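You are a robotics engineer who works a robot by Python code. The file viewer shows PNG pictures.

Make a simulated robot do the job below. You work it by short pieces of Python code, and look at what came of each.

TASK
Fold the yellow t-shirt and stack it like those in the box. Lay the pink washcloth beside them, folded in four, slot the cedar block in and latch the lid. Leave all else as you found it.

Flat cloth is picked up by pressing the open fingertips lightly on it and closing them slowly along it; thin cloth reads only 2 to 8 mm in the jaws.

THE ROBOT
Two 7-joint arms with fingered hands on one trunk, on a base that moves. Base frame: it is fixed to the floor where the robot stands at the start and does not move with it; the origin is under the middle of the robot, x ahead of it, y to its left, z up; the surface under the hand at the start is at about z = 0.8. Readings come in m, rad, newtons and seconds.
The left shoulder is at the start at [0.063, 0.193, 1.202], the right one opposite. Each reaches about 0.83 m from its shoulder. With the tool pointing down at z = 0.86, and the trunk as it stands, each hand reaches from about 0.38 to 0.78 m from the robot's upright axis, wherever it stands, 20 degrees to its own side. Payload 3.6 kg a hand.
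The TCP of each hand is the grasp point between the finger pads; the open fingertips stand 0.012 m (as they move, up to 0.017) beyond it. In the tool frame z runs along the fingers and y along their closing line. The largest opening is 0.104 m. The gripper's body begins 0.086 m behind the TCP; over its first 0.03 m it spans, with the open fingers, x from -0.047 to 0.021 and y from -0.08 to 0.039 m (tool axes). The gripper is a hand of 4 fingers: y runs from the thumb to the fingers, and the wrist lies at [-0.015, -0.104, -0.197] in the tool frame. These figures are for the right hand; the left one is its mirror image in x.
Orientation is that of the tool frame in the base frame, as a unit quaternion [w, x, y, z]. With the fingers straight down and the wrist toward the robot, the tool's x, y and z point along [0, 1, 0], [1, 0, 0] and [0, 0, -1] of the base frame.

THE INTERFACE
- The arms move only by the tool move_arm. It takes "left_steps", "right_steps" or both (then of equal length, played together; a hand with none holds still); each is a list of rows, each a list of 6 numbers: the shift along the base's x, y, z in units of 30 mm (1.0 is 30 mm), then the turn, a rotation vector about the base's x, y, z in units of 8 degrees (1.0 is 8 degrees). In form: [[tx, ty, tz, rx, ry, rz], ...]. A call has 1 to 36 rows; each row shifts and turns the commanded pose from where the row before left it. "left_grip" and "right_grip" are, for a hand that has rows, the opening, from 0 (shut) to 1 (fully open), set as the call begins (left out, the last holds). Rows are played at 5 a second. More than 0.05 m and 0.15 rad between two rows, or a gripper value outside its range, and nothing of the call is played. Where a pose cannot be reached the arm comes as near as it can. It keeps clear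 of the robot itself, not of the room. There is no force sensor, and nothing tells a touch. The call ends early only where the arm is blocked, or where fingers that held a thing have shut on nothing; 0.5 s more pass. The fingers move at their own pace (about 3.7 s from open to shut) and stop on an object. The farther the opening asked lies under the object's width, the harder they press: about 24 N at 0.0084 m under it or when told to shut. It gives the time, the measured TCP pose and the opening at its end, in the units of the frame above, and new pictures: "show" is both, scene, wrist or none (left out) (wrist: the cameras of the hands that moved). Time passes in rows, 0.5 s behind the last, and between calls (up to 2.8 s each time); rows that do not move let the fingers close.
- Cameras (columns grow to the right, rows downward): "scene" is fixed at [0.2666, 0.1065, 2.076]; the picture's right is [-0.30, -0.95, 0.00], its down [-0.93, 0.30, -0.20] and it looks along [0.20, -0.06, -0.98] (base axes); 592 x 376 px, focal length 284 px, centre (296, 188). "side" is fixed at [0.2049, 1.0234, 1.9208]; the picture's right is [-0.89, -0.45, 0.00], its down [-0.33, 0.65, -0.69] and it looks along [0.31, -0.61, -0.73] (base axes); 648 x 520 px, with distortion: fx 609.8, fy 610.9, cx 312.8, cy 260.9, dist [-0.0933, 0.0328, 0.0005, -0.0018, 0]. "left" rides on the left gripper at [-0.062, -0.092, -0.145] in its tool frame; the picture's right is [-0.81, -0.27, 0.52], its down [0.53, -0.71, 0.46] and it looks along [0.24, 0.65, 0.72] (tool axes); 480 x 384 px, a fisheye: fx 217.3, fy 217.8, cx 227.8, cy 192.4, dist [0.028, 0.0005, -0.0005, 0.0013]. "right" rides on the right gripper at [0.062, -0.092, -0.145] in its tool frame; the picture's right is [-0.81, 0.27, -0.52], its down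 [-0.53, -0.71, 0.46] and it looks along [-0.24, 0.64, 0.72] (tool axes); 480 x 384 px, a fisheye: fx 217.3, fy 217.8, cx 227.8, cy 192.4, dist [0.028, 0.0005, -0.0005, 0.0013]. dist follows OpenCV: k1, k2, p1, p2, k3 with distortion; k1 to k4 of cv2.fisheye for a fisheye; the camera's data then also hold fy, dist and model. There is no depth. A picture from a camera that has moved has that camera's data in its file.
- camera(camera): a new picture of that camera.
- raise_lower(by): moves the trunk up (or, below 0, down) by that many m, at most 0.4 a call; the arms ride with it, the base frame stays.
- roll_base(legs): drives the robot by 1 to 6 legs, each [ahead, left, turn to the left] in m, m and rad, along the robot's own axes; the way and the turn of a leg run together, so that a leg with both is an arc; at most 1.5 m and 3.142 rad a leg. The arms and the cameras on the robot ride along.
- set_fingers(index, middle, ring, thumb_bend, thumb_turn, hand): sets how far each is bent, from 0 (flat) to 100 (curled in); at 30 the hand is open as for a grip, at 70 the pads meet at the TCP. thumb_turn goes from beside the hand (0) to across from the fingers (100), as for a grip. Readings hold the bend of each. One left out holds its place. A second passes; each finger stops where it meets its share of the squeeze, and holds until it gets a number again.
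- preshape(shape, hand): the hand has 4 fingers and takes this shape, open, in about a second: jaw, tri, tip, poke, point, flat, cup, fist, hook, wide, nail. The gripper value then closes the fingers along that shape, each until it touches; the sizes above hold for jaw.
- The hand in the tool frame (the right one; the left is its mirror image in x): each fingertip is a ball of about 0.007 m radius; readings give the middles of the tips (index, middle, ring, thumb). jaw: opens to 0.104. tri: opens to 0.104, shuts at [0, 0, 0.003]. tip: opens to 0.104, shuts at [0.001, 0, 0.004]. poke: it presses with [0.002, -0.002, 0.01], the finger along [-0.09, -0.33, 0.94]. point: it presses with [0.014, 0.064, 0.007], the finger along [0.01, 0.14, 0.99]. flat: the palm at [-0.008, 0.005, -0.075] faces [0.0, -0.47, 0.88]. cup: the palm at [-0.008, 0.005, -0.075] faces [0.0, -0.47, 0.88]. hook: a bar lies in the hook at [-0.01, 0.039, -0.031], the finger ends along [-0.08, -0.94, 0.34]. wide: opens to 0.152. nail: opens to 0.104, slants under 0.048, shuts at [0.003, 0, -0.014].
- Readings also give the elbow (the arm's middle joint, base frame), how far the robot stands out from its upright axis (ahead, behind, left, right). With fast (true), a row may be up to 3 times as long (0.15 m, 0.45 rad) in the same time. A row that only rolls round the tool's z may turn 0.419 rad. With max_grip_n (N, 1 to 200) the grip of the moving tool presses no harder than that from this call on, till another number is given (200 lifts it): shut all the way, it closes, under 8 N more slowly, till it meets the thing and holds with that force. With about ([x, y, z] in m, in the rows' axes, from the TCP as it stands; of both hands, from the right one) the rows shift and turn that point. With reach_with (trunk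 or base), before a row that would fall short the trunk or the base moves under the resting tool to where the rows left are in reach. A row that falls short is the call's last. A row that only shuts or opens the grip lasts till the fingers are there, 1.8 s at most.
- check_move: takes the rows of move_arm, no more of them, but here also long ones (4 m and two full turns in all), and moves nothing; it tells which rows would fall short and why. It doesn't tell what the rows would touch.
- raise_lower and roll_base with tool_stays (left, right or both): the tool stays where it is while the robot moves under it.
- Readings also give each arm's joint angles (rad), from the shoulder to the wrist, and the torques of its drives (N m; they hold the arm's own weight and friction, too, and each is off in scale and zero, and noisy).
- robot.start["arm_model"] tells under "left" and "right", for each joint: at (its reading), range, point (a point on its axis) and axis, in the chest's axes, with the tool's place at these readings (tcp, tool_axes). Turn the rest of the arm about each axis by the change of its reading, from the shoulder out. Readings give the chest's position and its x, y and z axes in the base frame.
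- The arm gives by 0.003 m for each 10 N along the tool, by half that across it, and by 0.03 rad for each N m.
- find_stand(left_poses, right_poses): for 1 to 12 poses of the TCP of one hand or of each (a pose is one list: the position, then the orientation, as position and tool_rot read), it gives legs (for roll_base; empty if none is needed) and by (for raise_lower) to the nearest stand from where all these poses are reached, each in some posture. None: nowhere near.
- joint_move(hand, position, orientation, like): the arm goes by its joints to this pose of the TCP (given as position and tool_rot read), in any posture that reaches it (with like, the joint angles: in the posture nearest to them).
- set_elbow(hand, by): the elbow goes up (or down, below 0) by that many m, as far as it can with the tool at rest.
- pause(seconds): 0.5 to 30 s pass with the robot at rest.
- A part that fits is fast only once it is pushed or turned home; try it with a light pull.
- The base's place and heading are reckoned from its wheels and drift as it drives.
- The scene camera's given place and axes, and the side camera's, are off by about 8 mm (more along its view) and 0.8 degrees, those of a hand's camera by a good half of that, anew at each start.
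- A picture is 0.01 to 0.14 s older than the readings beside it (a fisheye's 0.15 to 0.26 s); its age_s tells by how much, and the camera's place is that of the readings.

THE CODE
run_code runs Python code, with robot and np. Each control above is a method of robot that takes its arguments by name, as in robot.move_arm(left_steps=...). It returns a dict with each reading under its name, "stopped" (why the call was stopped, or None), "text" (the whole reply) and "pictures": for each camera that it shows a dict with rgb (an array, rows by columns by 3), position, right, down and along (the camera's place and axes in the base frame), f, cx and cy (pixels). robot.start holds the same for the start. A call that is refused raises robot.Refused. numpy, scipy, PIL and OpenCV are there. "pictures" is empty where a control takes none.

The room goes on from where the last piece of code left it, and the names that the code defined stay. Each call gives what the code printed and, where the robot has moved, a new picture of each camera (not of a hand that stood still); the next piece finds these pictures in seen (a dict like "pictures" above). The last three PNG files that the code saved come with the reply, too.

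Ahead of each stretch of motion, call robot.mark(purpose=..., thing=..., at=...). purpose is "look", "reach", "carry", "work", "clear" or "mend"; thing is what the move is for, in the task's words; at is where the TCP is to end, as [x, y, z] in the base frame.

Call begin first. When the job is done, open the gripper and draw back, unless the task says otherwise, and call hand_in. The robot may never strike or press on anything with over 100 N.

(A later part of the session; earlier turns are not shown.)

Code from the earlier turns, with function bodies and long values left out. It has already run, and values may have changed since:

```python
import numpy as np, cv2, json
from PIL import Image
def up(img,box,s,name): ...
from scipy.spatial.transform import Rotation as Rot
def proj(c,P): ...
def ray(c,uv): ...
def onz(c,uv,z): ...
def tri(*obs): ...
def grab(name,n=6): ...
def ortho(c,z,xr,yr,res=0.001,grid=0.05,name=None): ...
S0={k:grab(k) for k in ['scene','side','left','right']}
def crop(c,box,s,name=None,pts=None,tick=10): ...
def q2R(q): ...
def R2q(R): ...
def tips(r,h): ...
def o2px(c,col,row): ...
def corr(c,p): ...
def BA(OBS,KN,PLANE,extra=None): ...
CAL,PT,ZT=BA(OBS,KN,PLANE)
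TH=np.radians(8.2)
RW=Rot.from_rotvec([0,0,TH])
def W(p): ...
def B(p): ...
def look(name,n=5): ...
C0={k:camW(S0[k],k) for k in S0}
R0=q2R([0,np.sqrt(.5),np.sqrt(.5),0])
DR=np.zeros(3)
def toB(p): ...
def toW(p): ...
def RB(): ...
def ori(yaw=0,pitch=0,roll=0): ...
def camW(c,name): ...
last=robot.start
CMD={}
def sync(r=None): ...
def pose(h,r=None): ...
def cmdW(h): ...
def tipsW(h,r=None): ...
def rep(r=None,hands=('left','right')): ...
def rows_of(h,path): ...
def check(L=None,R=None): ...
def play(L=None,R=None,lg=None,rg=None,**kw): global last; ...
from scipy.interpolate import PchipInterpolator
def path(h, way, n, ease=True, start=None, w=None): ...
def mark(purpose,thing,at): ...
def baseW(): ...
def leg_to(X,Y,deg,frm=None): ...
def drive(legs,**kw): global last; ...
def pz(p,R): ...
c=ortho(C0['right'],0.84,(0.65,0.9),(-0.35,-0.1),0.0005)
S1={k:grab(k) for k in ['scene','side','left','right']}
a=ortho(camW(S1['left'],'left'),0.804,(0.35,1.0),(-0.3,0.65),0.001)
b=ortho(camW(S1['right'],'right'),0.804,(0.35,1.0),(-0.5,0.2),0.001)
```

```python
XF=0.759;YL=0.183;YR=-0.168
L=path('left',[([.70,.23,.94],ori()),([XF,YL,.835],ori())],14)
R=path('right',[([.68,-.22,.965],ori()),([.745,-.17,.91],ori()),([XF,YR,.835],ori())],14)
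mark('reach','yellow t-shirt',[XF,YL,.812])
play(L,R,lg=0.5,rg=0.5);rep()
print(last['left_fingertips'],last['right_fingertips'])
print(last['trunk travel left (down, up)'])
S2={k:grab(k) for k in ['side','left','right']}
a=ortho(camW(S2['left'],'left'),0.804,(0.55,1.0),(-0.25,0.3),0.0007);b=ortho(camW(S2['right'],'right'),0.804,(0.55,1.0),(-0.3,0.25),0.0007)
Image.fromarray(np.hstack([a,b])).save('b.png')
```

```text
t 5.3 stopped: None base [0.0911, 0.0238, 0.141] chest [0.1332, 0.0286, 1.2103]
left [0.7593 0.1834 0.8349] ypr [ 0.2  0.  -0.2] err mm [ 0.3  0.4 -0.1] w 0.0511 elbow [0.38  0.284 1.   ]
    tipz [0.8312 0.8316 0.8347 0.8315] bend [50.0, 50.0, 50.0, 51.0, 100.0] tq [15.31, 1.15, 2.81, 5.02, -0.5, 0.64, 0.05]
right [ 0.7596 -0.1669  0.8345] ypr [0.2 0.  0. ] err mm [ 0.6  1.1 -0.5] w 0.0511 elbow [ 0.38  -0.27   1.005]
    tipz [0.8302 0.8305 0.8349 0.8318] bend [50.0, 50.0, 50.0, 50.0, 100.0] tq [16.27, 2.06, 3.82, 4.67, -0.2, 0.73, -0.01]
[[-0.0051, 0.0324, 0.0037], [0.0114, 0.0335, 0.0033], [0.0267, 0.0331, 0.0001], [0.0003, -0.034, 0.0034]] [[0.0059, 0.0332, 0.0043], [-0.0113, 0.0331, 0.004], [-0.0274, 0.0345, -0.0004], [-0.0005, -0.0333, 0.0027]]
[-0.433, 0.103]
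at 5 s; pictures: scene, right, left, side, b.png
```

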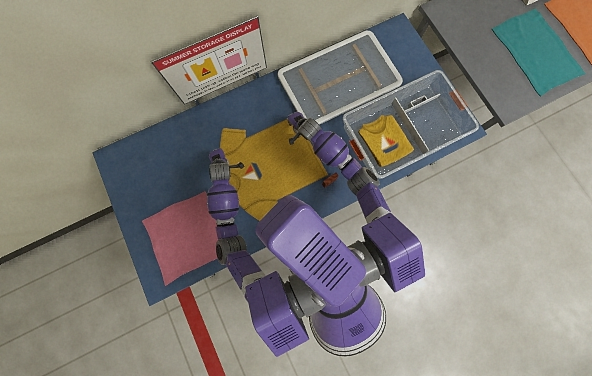

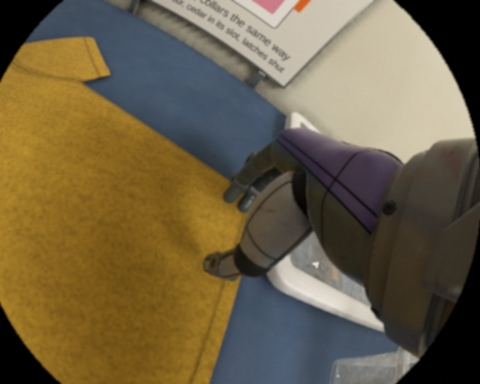

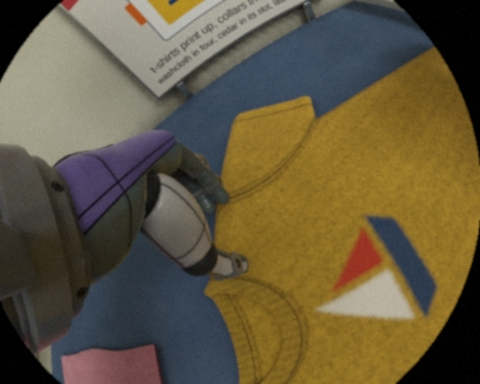

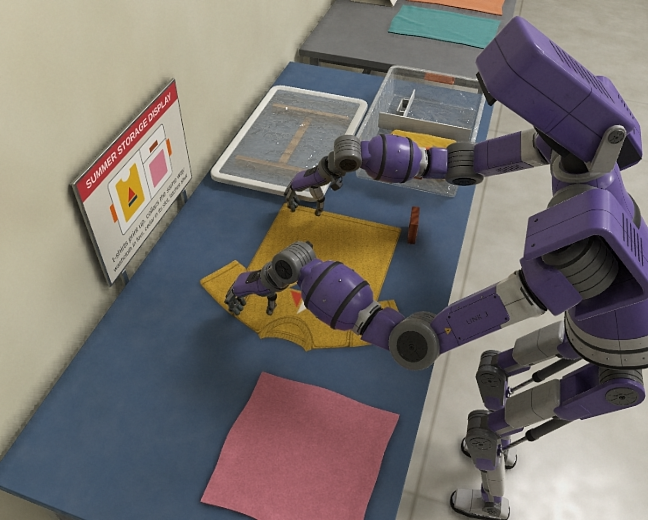

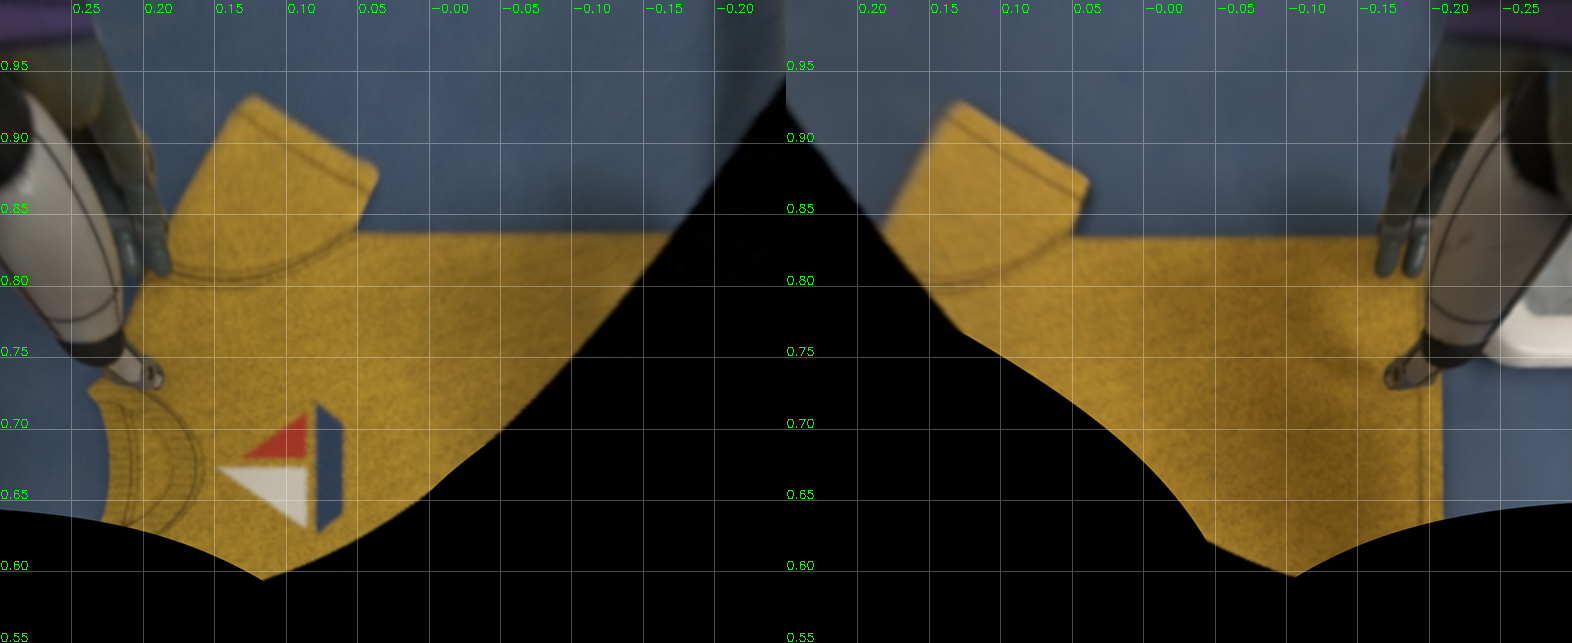

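```python
def down2(zl,zr,n=3,**kw):
    pl,Rl=cmdW('left');pr,Rr=cmdW('right')
    return play(path('left',[([pl[0],pl[1],zl],Rl)],n),path('right',[([pr[0],pr[1],zr],Rr)],n),**kw)
down2(0.815,0.815,4,lg=0.44,rg=0.44);rep()
down2(0.812,0.812,1);rep()
```

```text
t 6.6 stopped: None base [0.0911, 0.0238, 0.141] chest [0.1331, 0.0285, 1.2103]
left [0.7593 0.1826 0.8148] ypr [ 0.2  0.  -0.2] err mm [ 0.3 -0.4 -0.2] w 0.0464 elbow [0.378 0.279 0.996]
    tipz [0.8104 0.8112 0.8145 0.8123] bend [52.0, 52.0, 52.0, 52.0, 100.0] tq [15.73, 1.79, 2.91, 4.43, -0.32, 0.78, -0.05]
right [ 0.7597 -0.1678  0.8152] ypr [-0.  0.  0.] err mm [0.7 0.2 0.2] w 0.0464 elbow [ 0.379 -0.266  1.   ]
    tipz [0.8115 0.8113 0.8149 0.8122] bend [52.0, 52.0, 52.0, 51.0, 100.0] tq [15.64, 1.6, 4.01, 5.45, -0.23, 0.6, 0.04]
t 7.1 stopped: None base [0.0911, 0.0238, 0.141] chest [0.1327, 0.0284, 1.2104]
left [0.76   0.1831 0.8136] ypr [ 0.2 -0.1 -0.1] err mm [1.  0.1 1.6] w 0.0464 elbow [0.378 0.279 0.996]
    tipz [0.8092 0.81   0.8134 0.8111] bend [53.0, 52.0, 52.0, 52.0, 100.0] tq [13.45, 1.24, 2.48, 3.5, -0.47, 0.47, -0.05]
right [ 0.7598 -0.1678  0.8134] ypr [-0.  -0.2 -0. ] err mm [0.8 0.2 1.4] w 0.0464 elbow [ 0.378 -0.266  1.   ]
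    tipz [0.8098 0.8096 0.8132 0.8103] bend [52.0, 52.0, 52.0, 51.0, 100.0] tq [14.55, 1.16, 3.3, 4.43, -0.18, 0.54, -0.05]
at 7 s; pictures: scene, right, left, side
```

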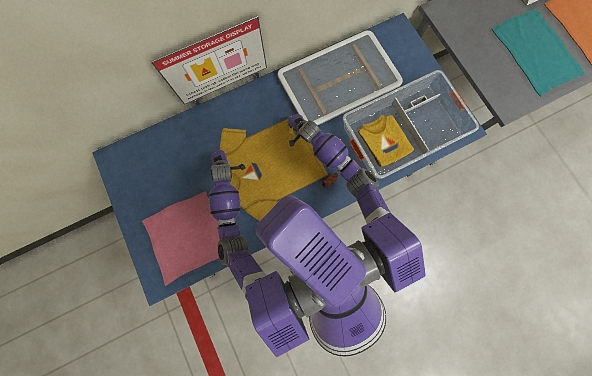

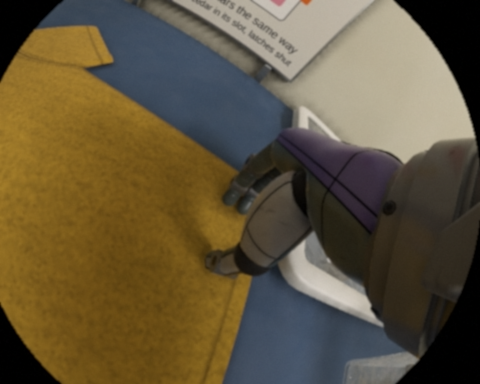

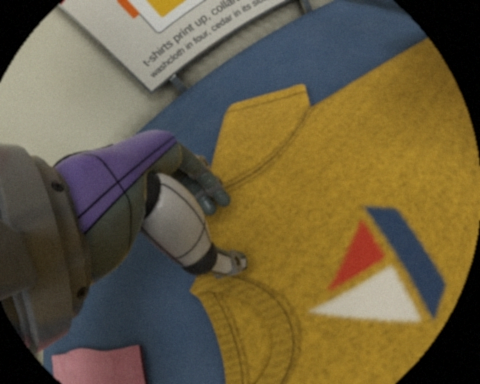

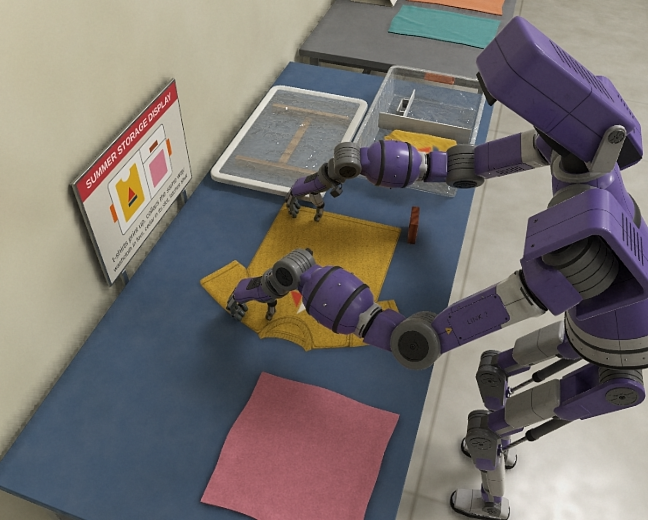

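```python
def hold(h,n): return [cmdW(h)]*n
mark('work','yellow t-shirt',[XF,YL,.812])
L=[([XF,YL,.8117],ori(0,-1.3))]*11;R=[([XF,YR,.8117],ori(0,-1.0))]*11
play(L,R,lg=0,rg=0);rep()
def wr(name='a.png',s=2,n=3,box=(100,100,380,384)):
    Image.fromarray(np.hstack([crop(grab(h,n),box,3,tick=0) for h in('left','right')])).save(name)
wr()
crop(grab('side'),(180,170,440,370),5,'b.png',tick=0);
```

```text
t 9.6 stopped: None base [0.0911, 0.0238, 0.141] chest [0.1323, 0.0284, 1.2103]
left [0.7599 0.183  0.8145] ypr [ 0.2 -1.4 -0.2] err mm [ 0.9 -0.   2.8] w 0.0 elbow [0.374 0.281 0.993]
    tipz [0.811  0.8099 0.8138 0.8102] bend [69.0, 70.0, 72.0, 69.0, 100.0] tq [12.74, 1.7, 2.33, 3.26, -0.41, 0.36, -0.04]
right [ 0.7597 -0.1669  0.8142] ypr [-0.  -1.   0.3] err mm [0.7 1.1 2.5] w 0.0 elbow [ 0.376 -0.266  0.998]
    tipz [0.8104 0.8095 0.8126 0.8097] bend [70.0, 71.0, 71.0, 69.0, 100.0] tq [13.53, 1.79, 3.47, 3.82, -0.35, 0.36, -0.06]
at 10 s; pictures: scene, right, left, side, a.png, b.png
```

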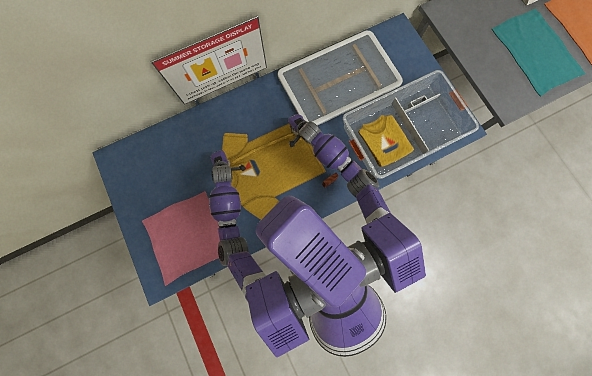

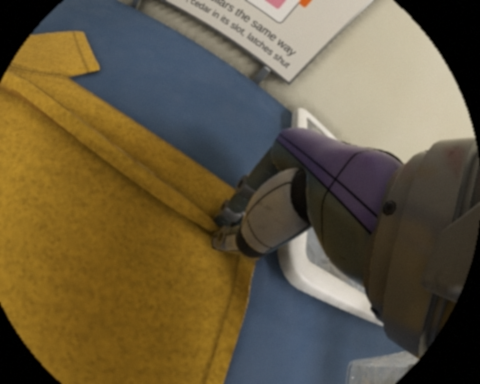

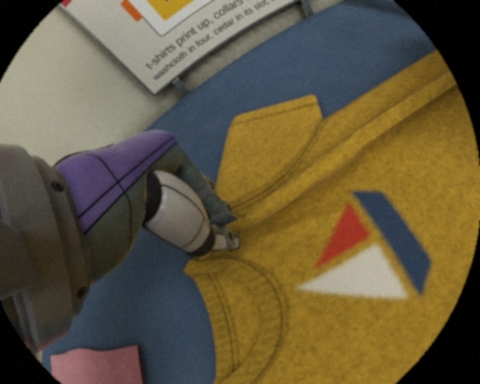

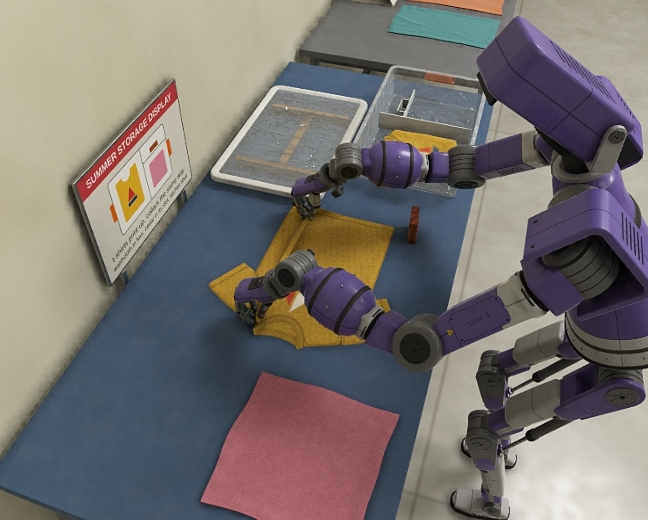

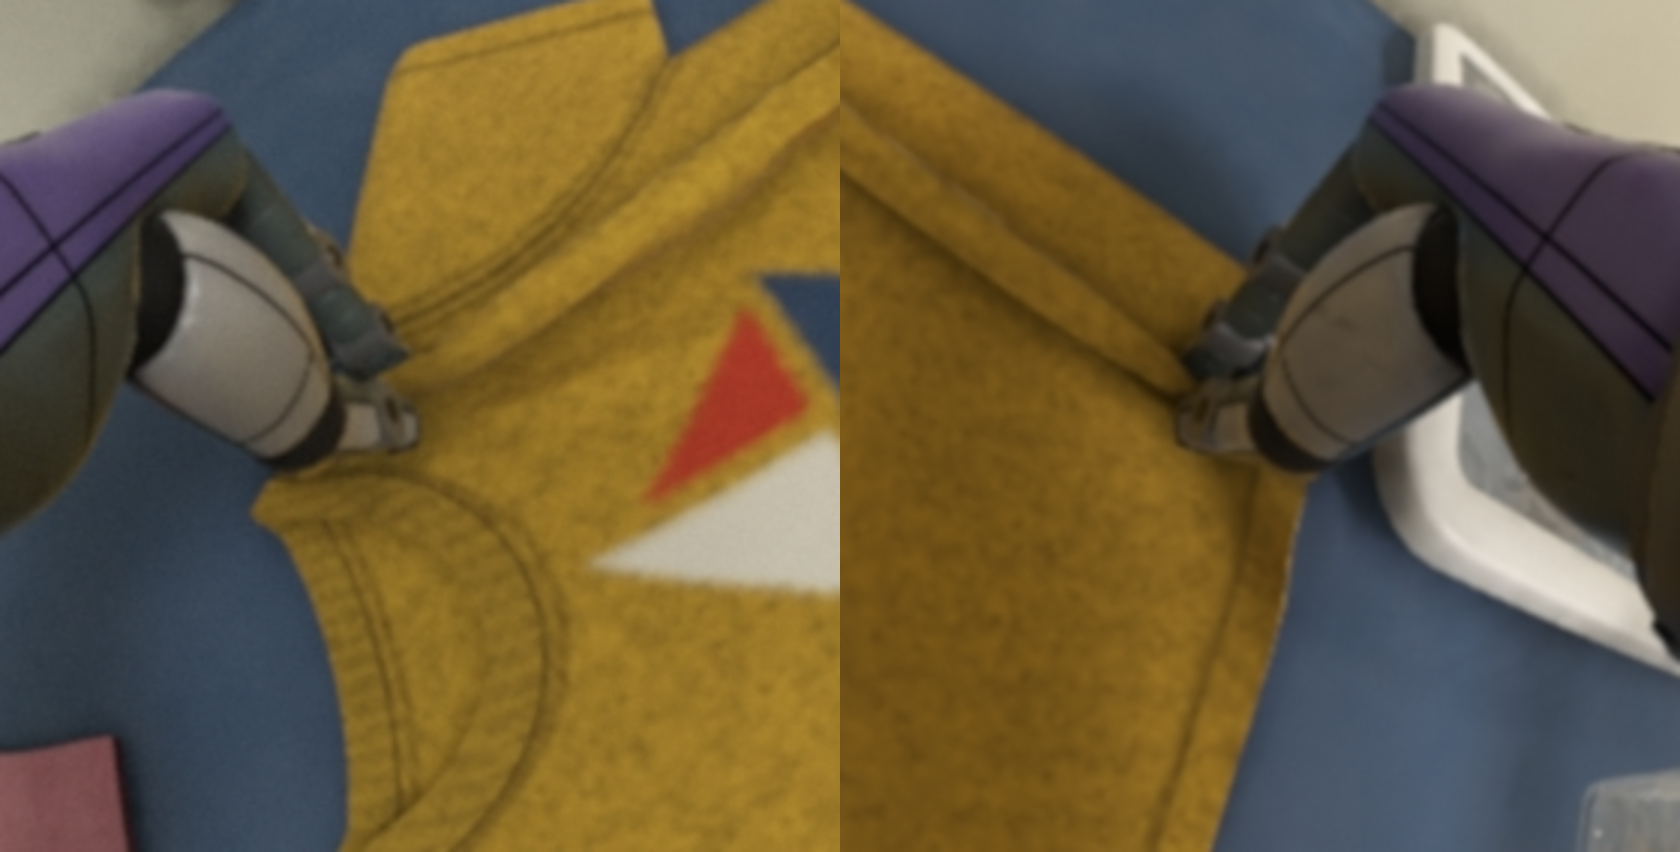

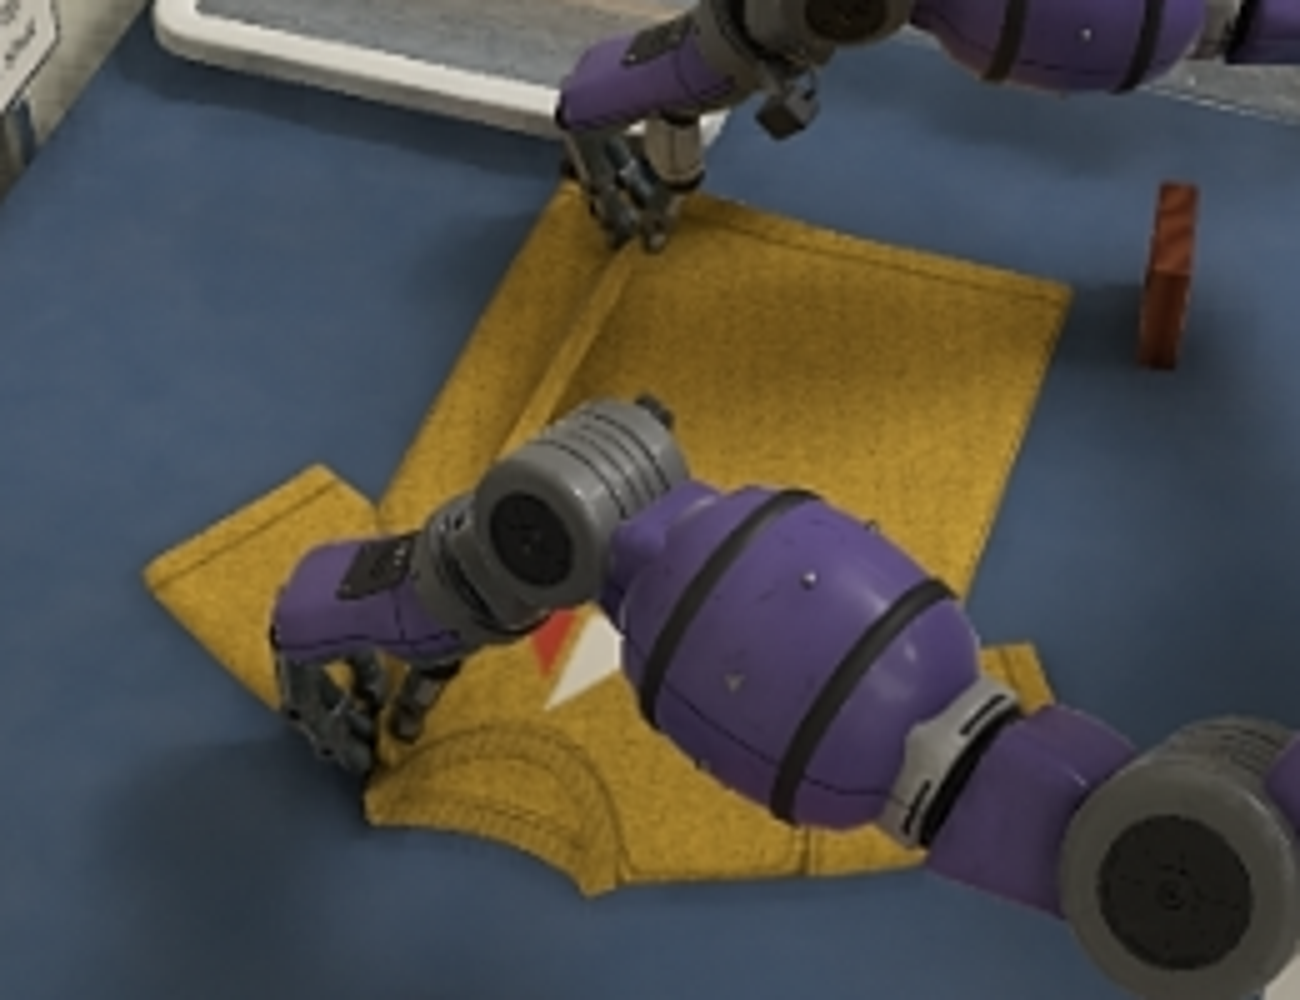

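```python
mark('work','yellow t-shirt',[.62,YL,.99])
def two(wayXZ,n,yl=None,yr=None,**kw):
    yl=YL if yl is None else yl;yr=YR if yr is None else yr
    L=path('left',[([x,yl,z],ori(0,p)) for x,z,p in wayXZ],n);R=path('right',[([x,yr,z],ori(0,p)) for x,z,p in wayXZ],n)
    return play(L,R,**kw)
two([(.75,.835,0),(.69,.915,0),(.625,.99,0)],18,YL+.002,YR-.002);rep()
wr(box=(60,100,420,384))
crop(grab('side'),(180,120,480,370),4,'b.png',tick=0);
```

```text
t 14.0 stopped: None base [0.0911, 0.0238, 0.141] chest [0.133, 0.0286, 1.2109]
left [0.6256 0.1851 0.9896] ypr [ 0.2 -0.1 -0.1] err mm [ 0.6  0.1 -0.4] w 0.0 elbow [0.35  0.345 1.003]
    tipz [0.986  0.9851 0.9885 0.9856] bend [70.0, 70.0, 72.0, 69.0, 100.0] tq [13.1, 2.56, 3.89, 2.43, -0.74, 0.62, -0.03]
right [ 0.6257 -0.1696  0.9897] ypr [-0.  -0.   0.2] err mm [ 0.7  0.4 -0.3] w 0.0 elbow [ 0.349 -0.336  1.011]
    tipz [0.986  0.9868 0.9881 0.9871] bend [70.0, 72.0, 72.0, 69.0, 100.0] tq [13.06, 3.98, 5.31, 2.66, -0.42, 0.58, -0.07]
at 15 s; pictures: scene, right, left, side, b.png
```

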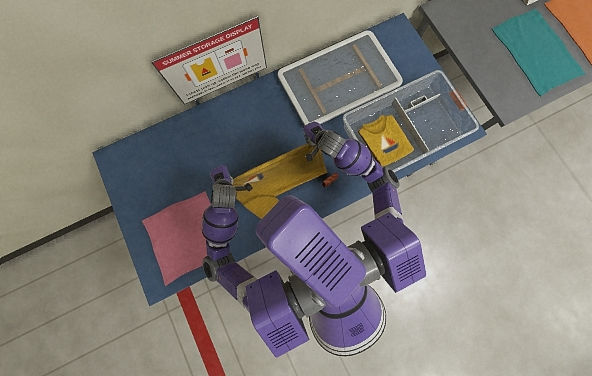

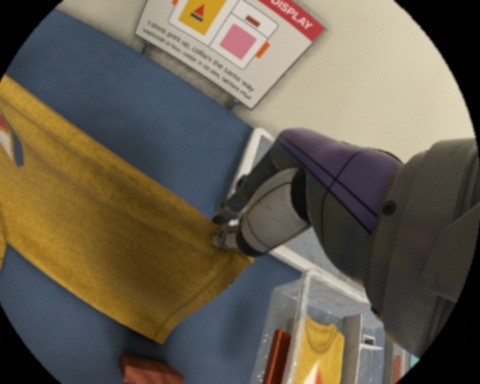

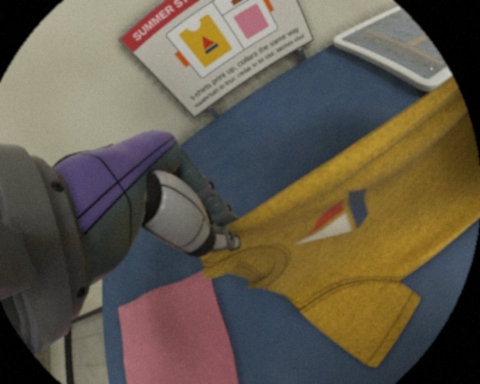

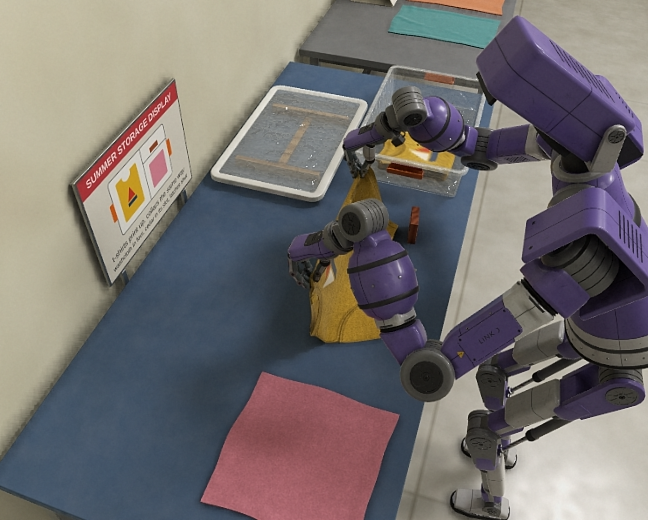

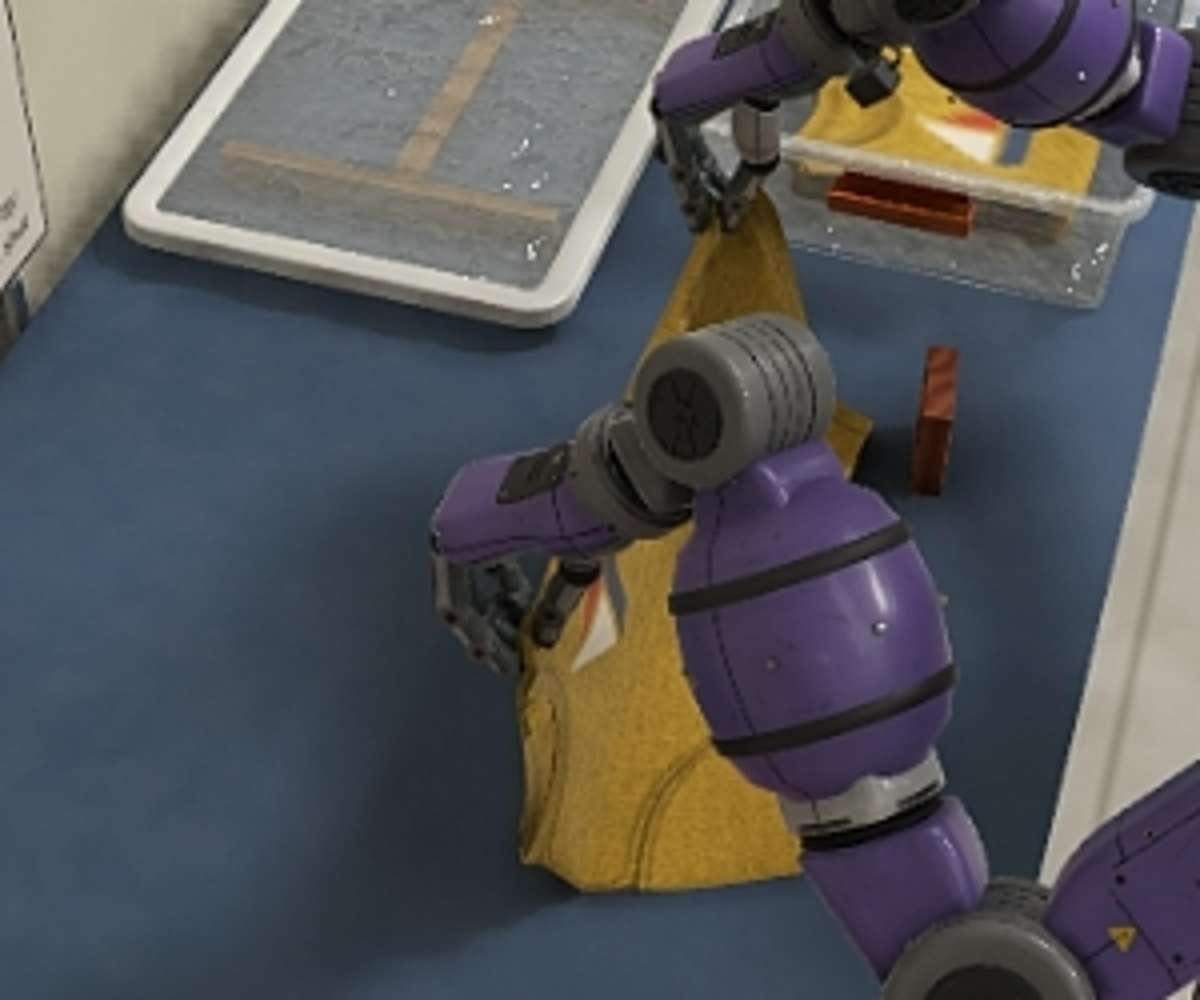

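```python
mark('work','yellow t-shirt',[.775,YL,.822])
L=[([.775,YL,.822],ori())];R=[([.775,YR,.822],ori())]
print(check(L,R)[:80])
two([(.645,.96,0),(.71,.892,0),(.775,.823,0)],20,YL+.004,YR);rep()
wr(box=(60,100,420,384))
crop(grab('side'),(180,120,480,370),4,'b.png',tick=0);
```

```text
every row is in reach
left fingertips at the last pose, as now bent (base frame)
t 19.1 stopped: None base [0.0911, 0.0238, 0.141] chest [0.1329, 0.0285, 1.2109]
left [0.7756 0.1869 0.8231] ypr [ 0.2 -0.1 -0.1] err mm [ 0.6 -0.1  0.1] w 0.0 elbow [0.39  0.272 1.008]
    tipz [0.8195 0.8186 0.822  0.8191] bend [70.0, 70.0, 72.0, 69.0, 100.0] tq [15.95, 2.2, 2.87, 4.78, -0.6, 0.65, 0.01]
right [ 0.7755 -0.1675  0.8231] ypr [-0.   0.1  0.1] err mm [0.5 0.5 0.1] w 0.0 elbow [ 0.391 -0.256  1.013]
    tipz [0.8194 0.8202 0.8216 0.8205] bend [70.0, 72.0, 72.0, 69.0, 100.0] tq [16.39, 1.97, 3.71, 5.18, -0.4, 0.61, 0.0]
at 19 s; pictures: scene, right, left, side, b.png
```

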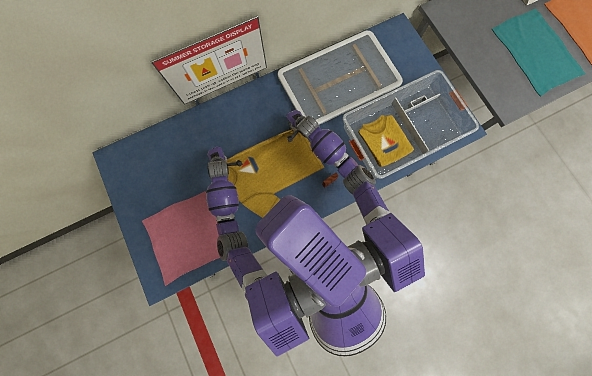

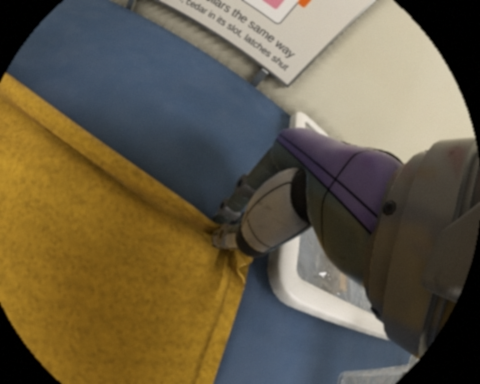

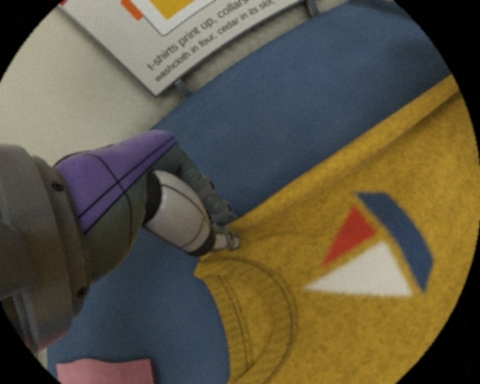

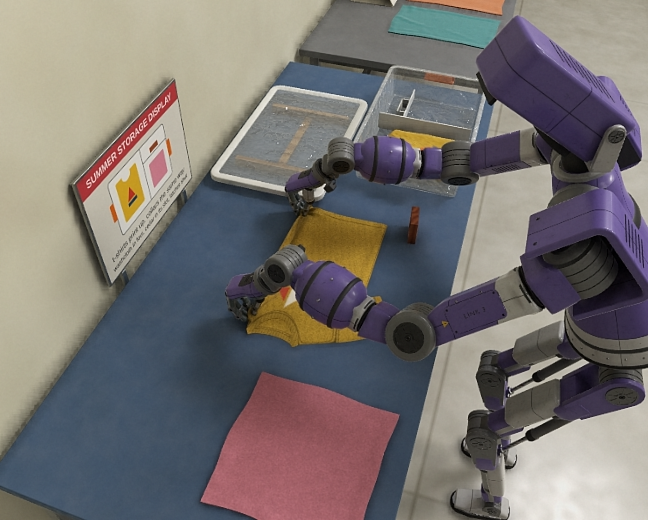

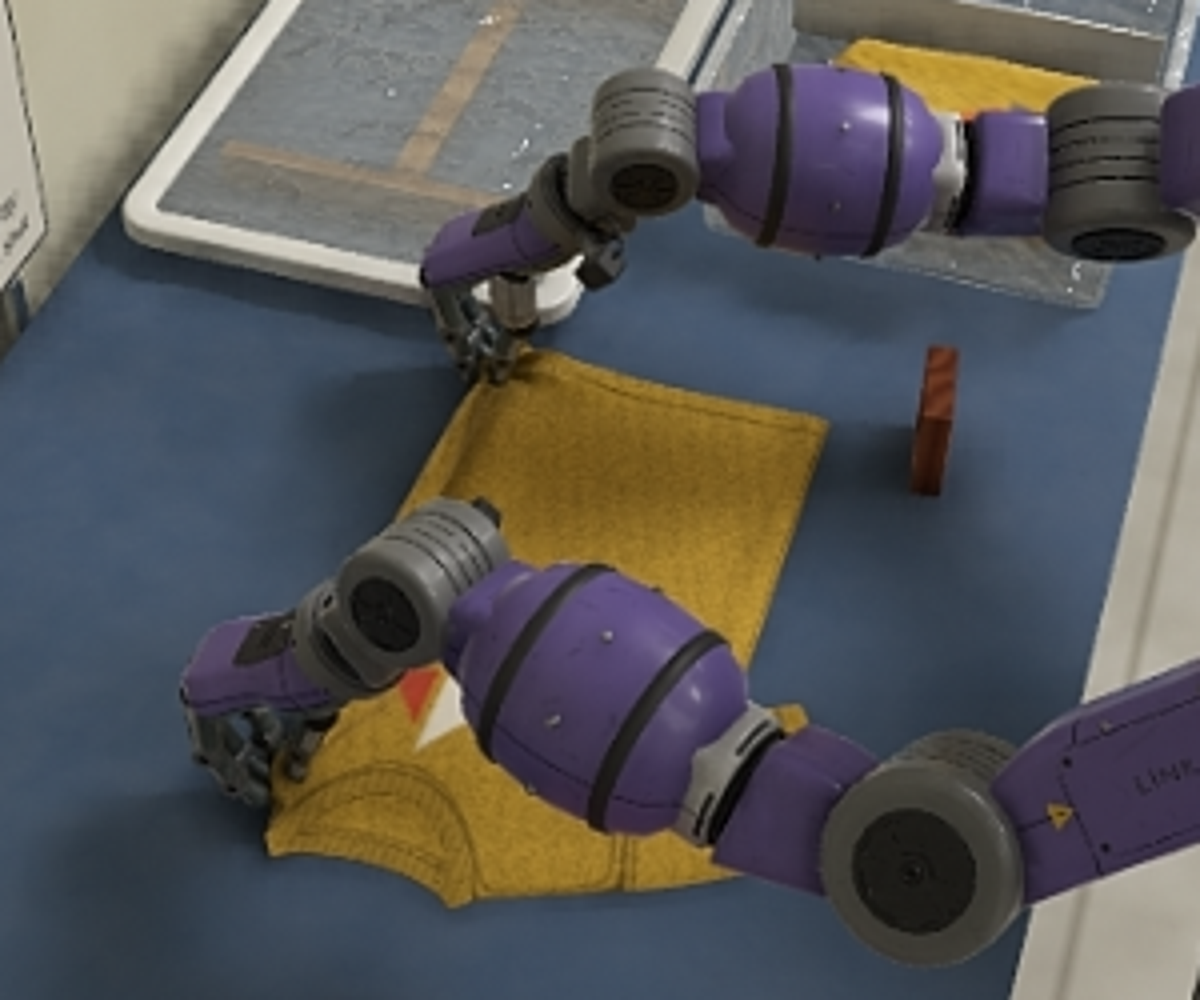

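```python
mark('clear','yellow t-shirt',[.785,YL,.87])
L=path('left',[([.785,YL+.004,.825],ori())],4,ease=False);R=path('right',[([.785,YR,.825],ori())],4,ease=False)
L+=path('left',[([.787,YL+.004,.865],ori()),([.72,YL+.004,.895],ori()),([.62,YL+.004,.88],ori())],13,start=L[-1])
R+=path('right',[([.787,YR,.865],ori()),([.72,YR,.895],ori()),([.62,YR,.88],ori())],13,start=R[-1])
play(L,R,lg=.44,rg=.44);rep()
def views(xr,yr,z=0.806,res=0.001,cams=('scene','side','left','right'),name='a.png',cols=2):
    ims=[ortho(look(k,4),z,xr,yr,res) for k in cams]
    while len(ims)%cols: ims.append(ims[0]*0)
    Image.fromarray(np.vstack([np.hstack(ims[i:i+cols]) for i in range(0,len(ims),cols)])).save(name)
views((0.4,0.88),(-0.28,0.32),res=0.0008)
```

```text
t 22.9 stopped: None base [0.0911, 0.0238, 0.141] chest [0.133, 0.0285, 1.2104]
left [0.6208 0.1877 0.88  ] ypr [ 0.2 -0.2 -0. ] err mm [0.8 0.7 0. ] w 0.0464 elbow [0.294 0.351 0.964]
    tipz [0.8765 0.8766 0.88   0.8769] bend [52.0, 52.0, 52.0, 52.0, 100.0] tq [11.46, 2.84, 3.98, 3.87, -0.47, 0.58, -0.04]
right [ 0.6208 -0.1678  0.8803] ypr [-0.  -0.   0.2] err mm [0.8 0.2 0.3] w 0.0456 elbow [ 0.297 -0.338  0.97 ]
    tipz [0.8767 0.876  0.8804 0.8778] bend [52.0, 52.0, 52.0, 53.0, 100.0] tq [12.04, 3.16, 4.87, 3.8, -0.34, 0.53, 0.0]
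at 23 s; pictures: scene, right, left, side, a.png
```

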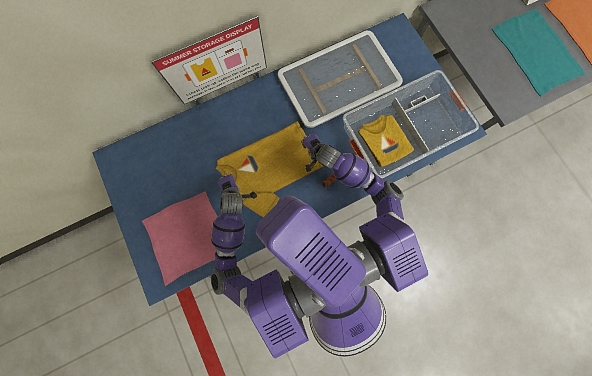

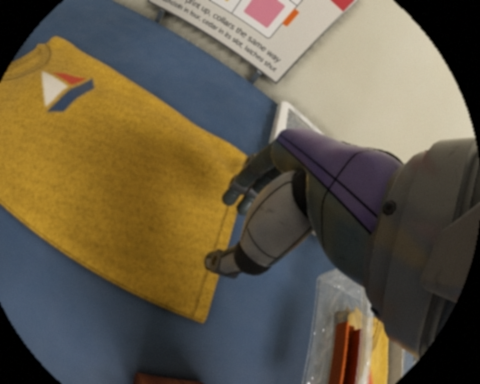

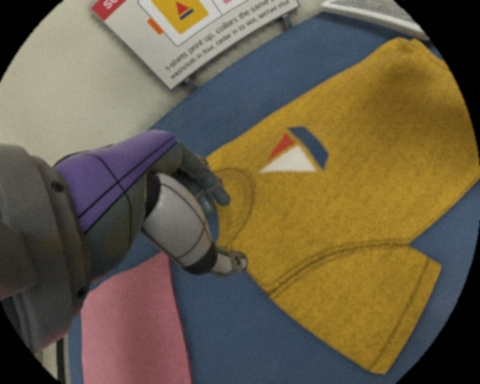

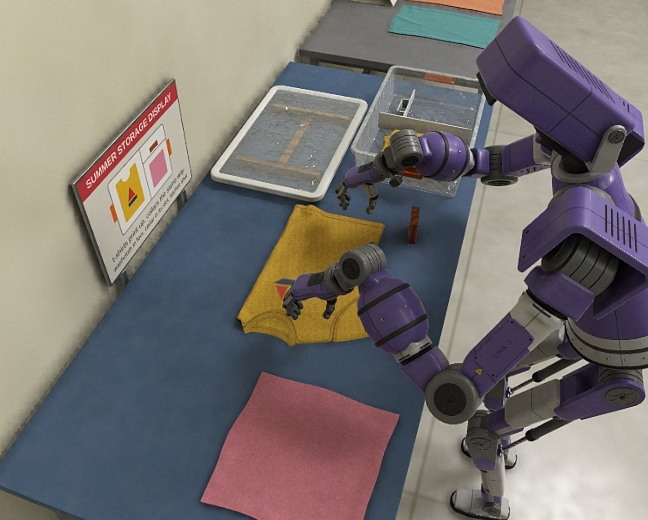

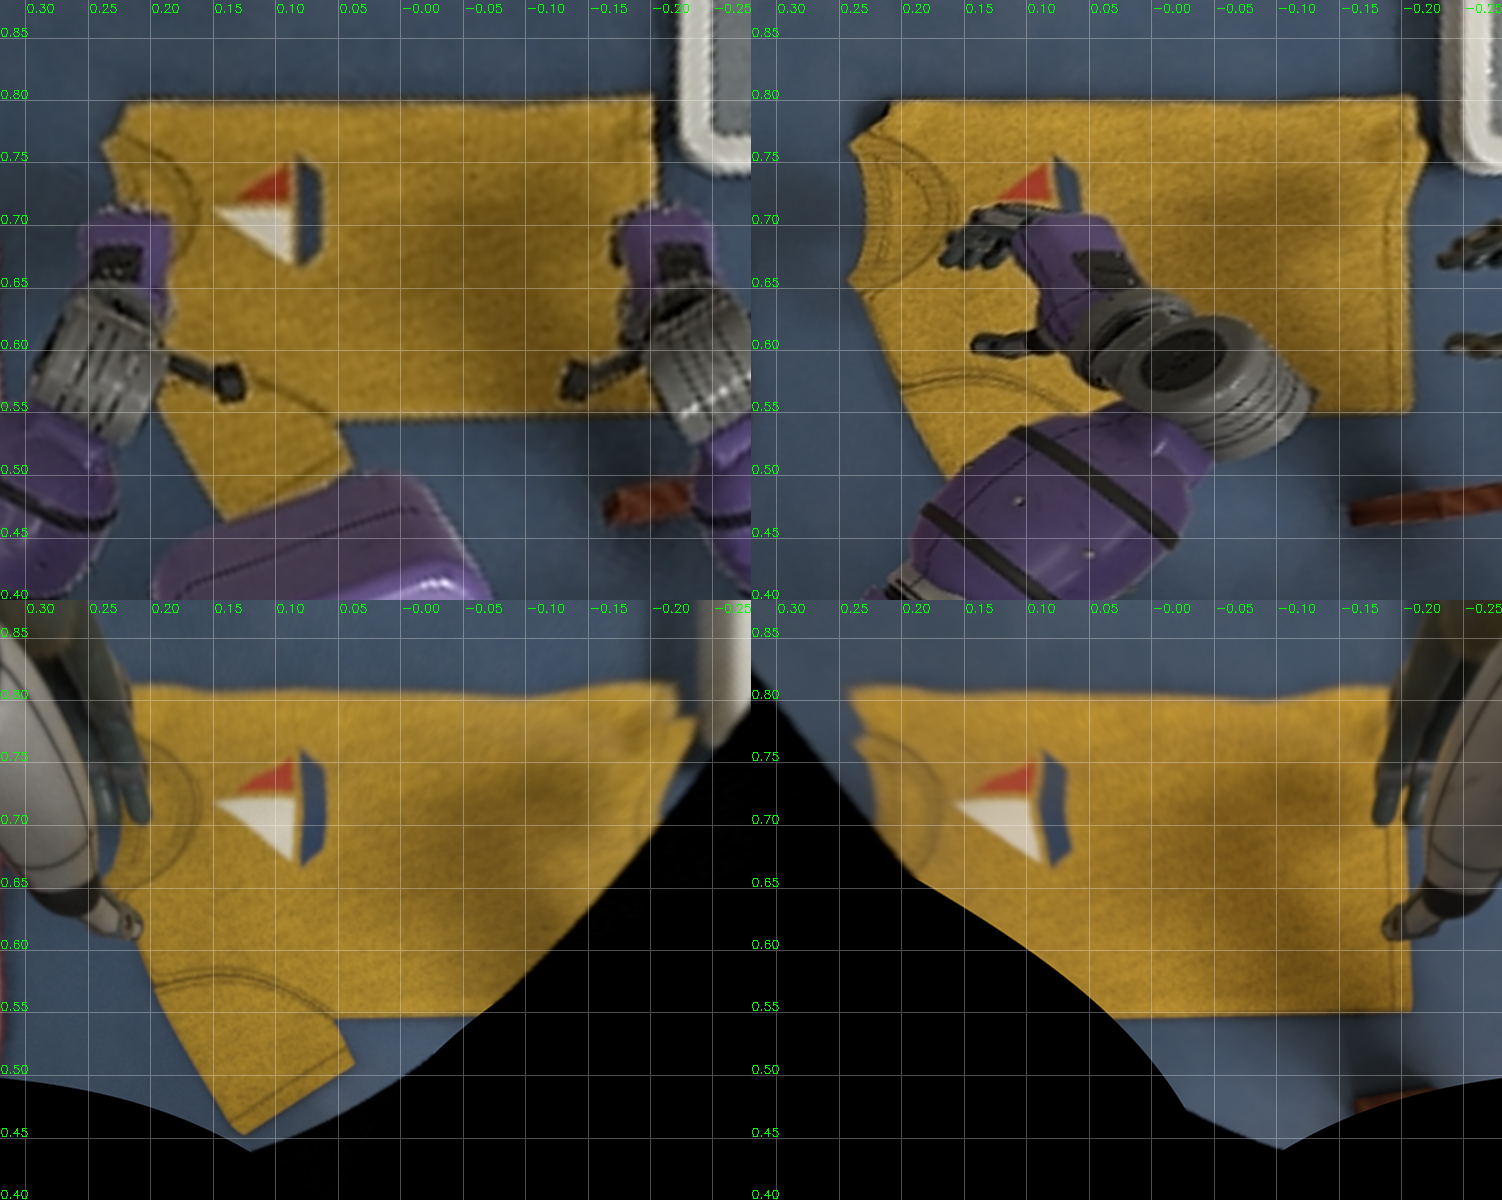

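```python
a=crop(grab('side',8),(270,190,390,250),10,tick=0);b=crop(grab('side',8),(220,295,340,355),10,tick=0)
Image.fromarray(np.vstack([a,b])).save('a.png')
crop(grab('left',8),(330,20,480,140),8,'b.png',tick=0);crop(grab('right',8),(0,20,280,220),5,'c.png',tick=0);
```

```text
at 23 s; pictures: a.png, b.png, c.png
```

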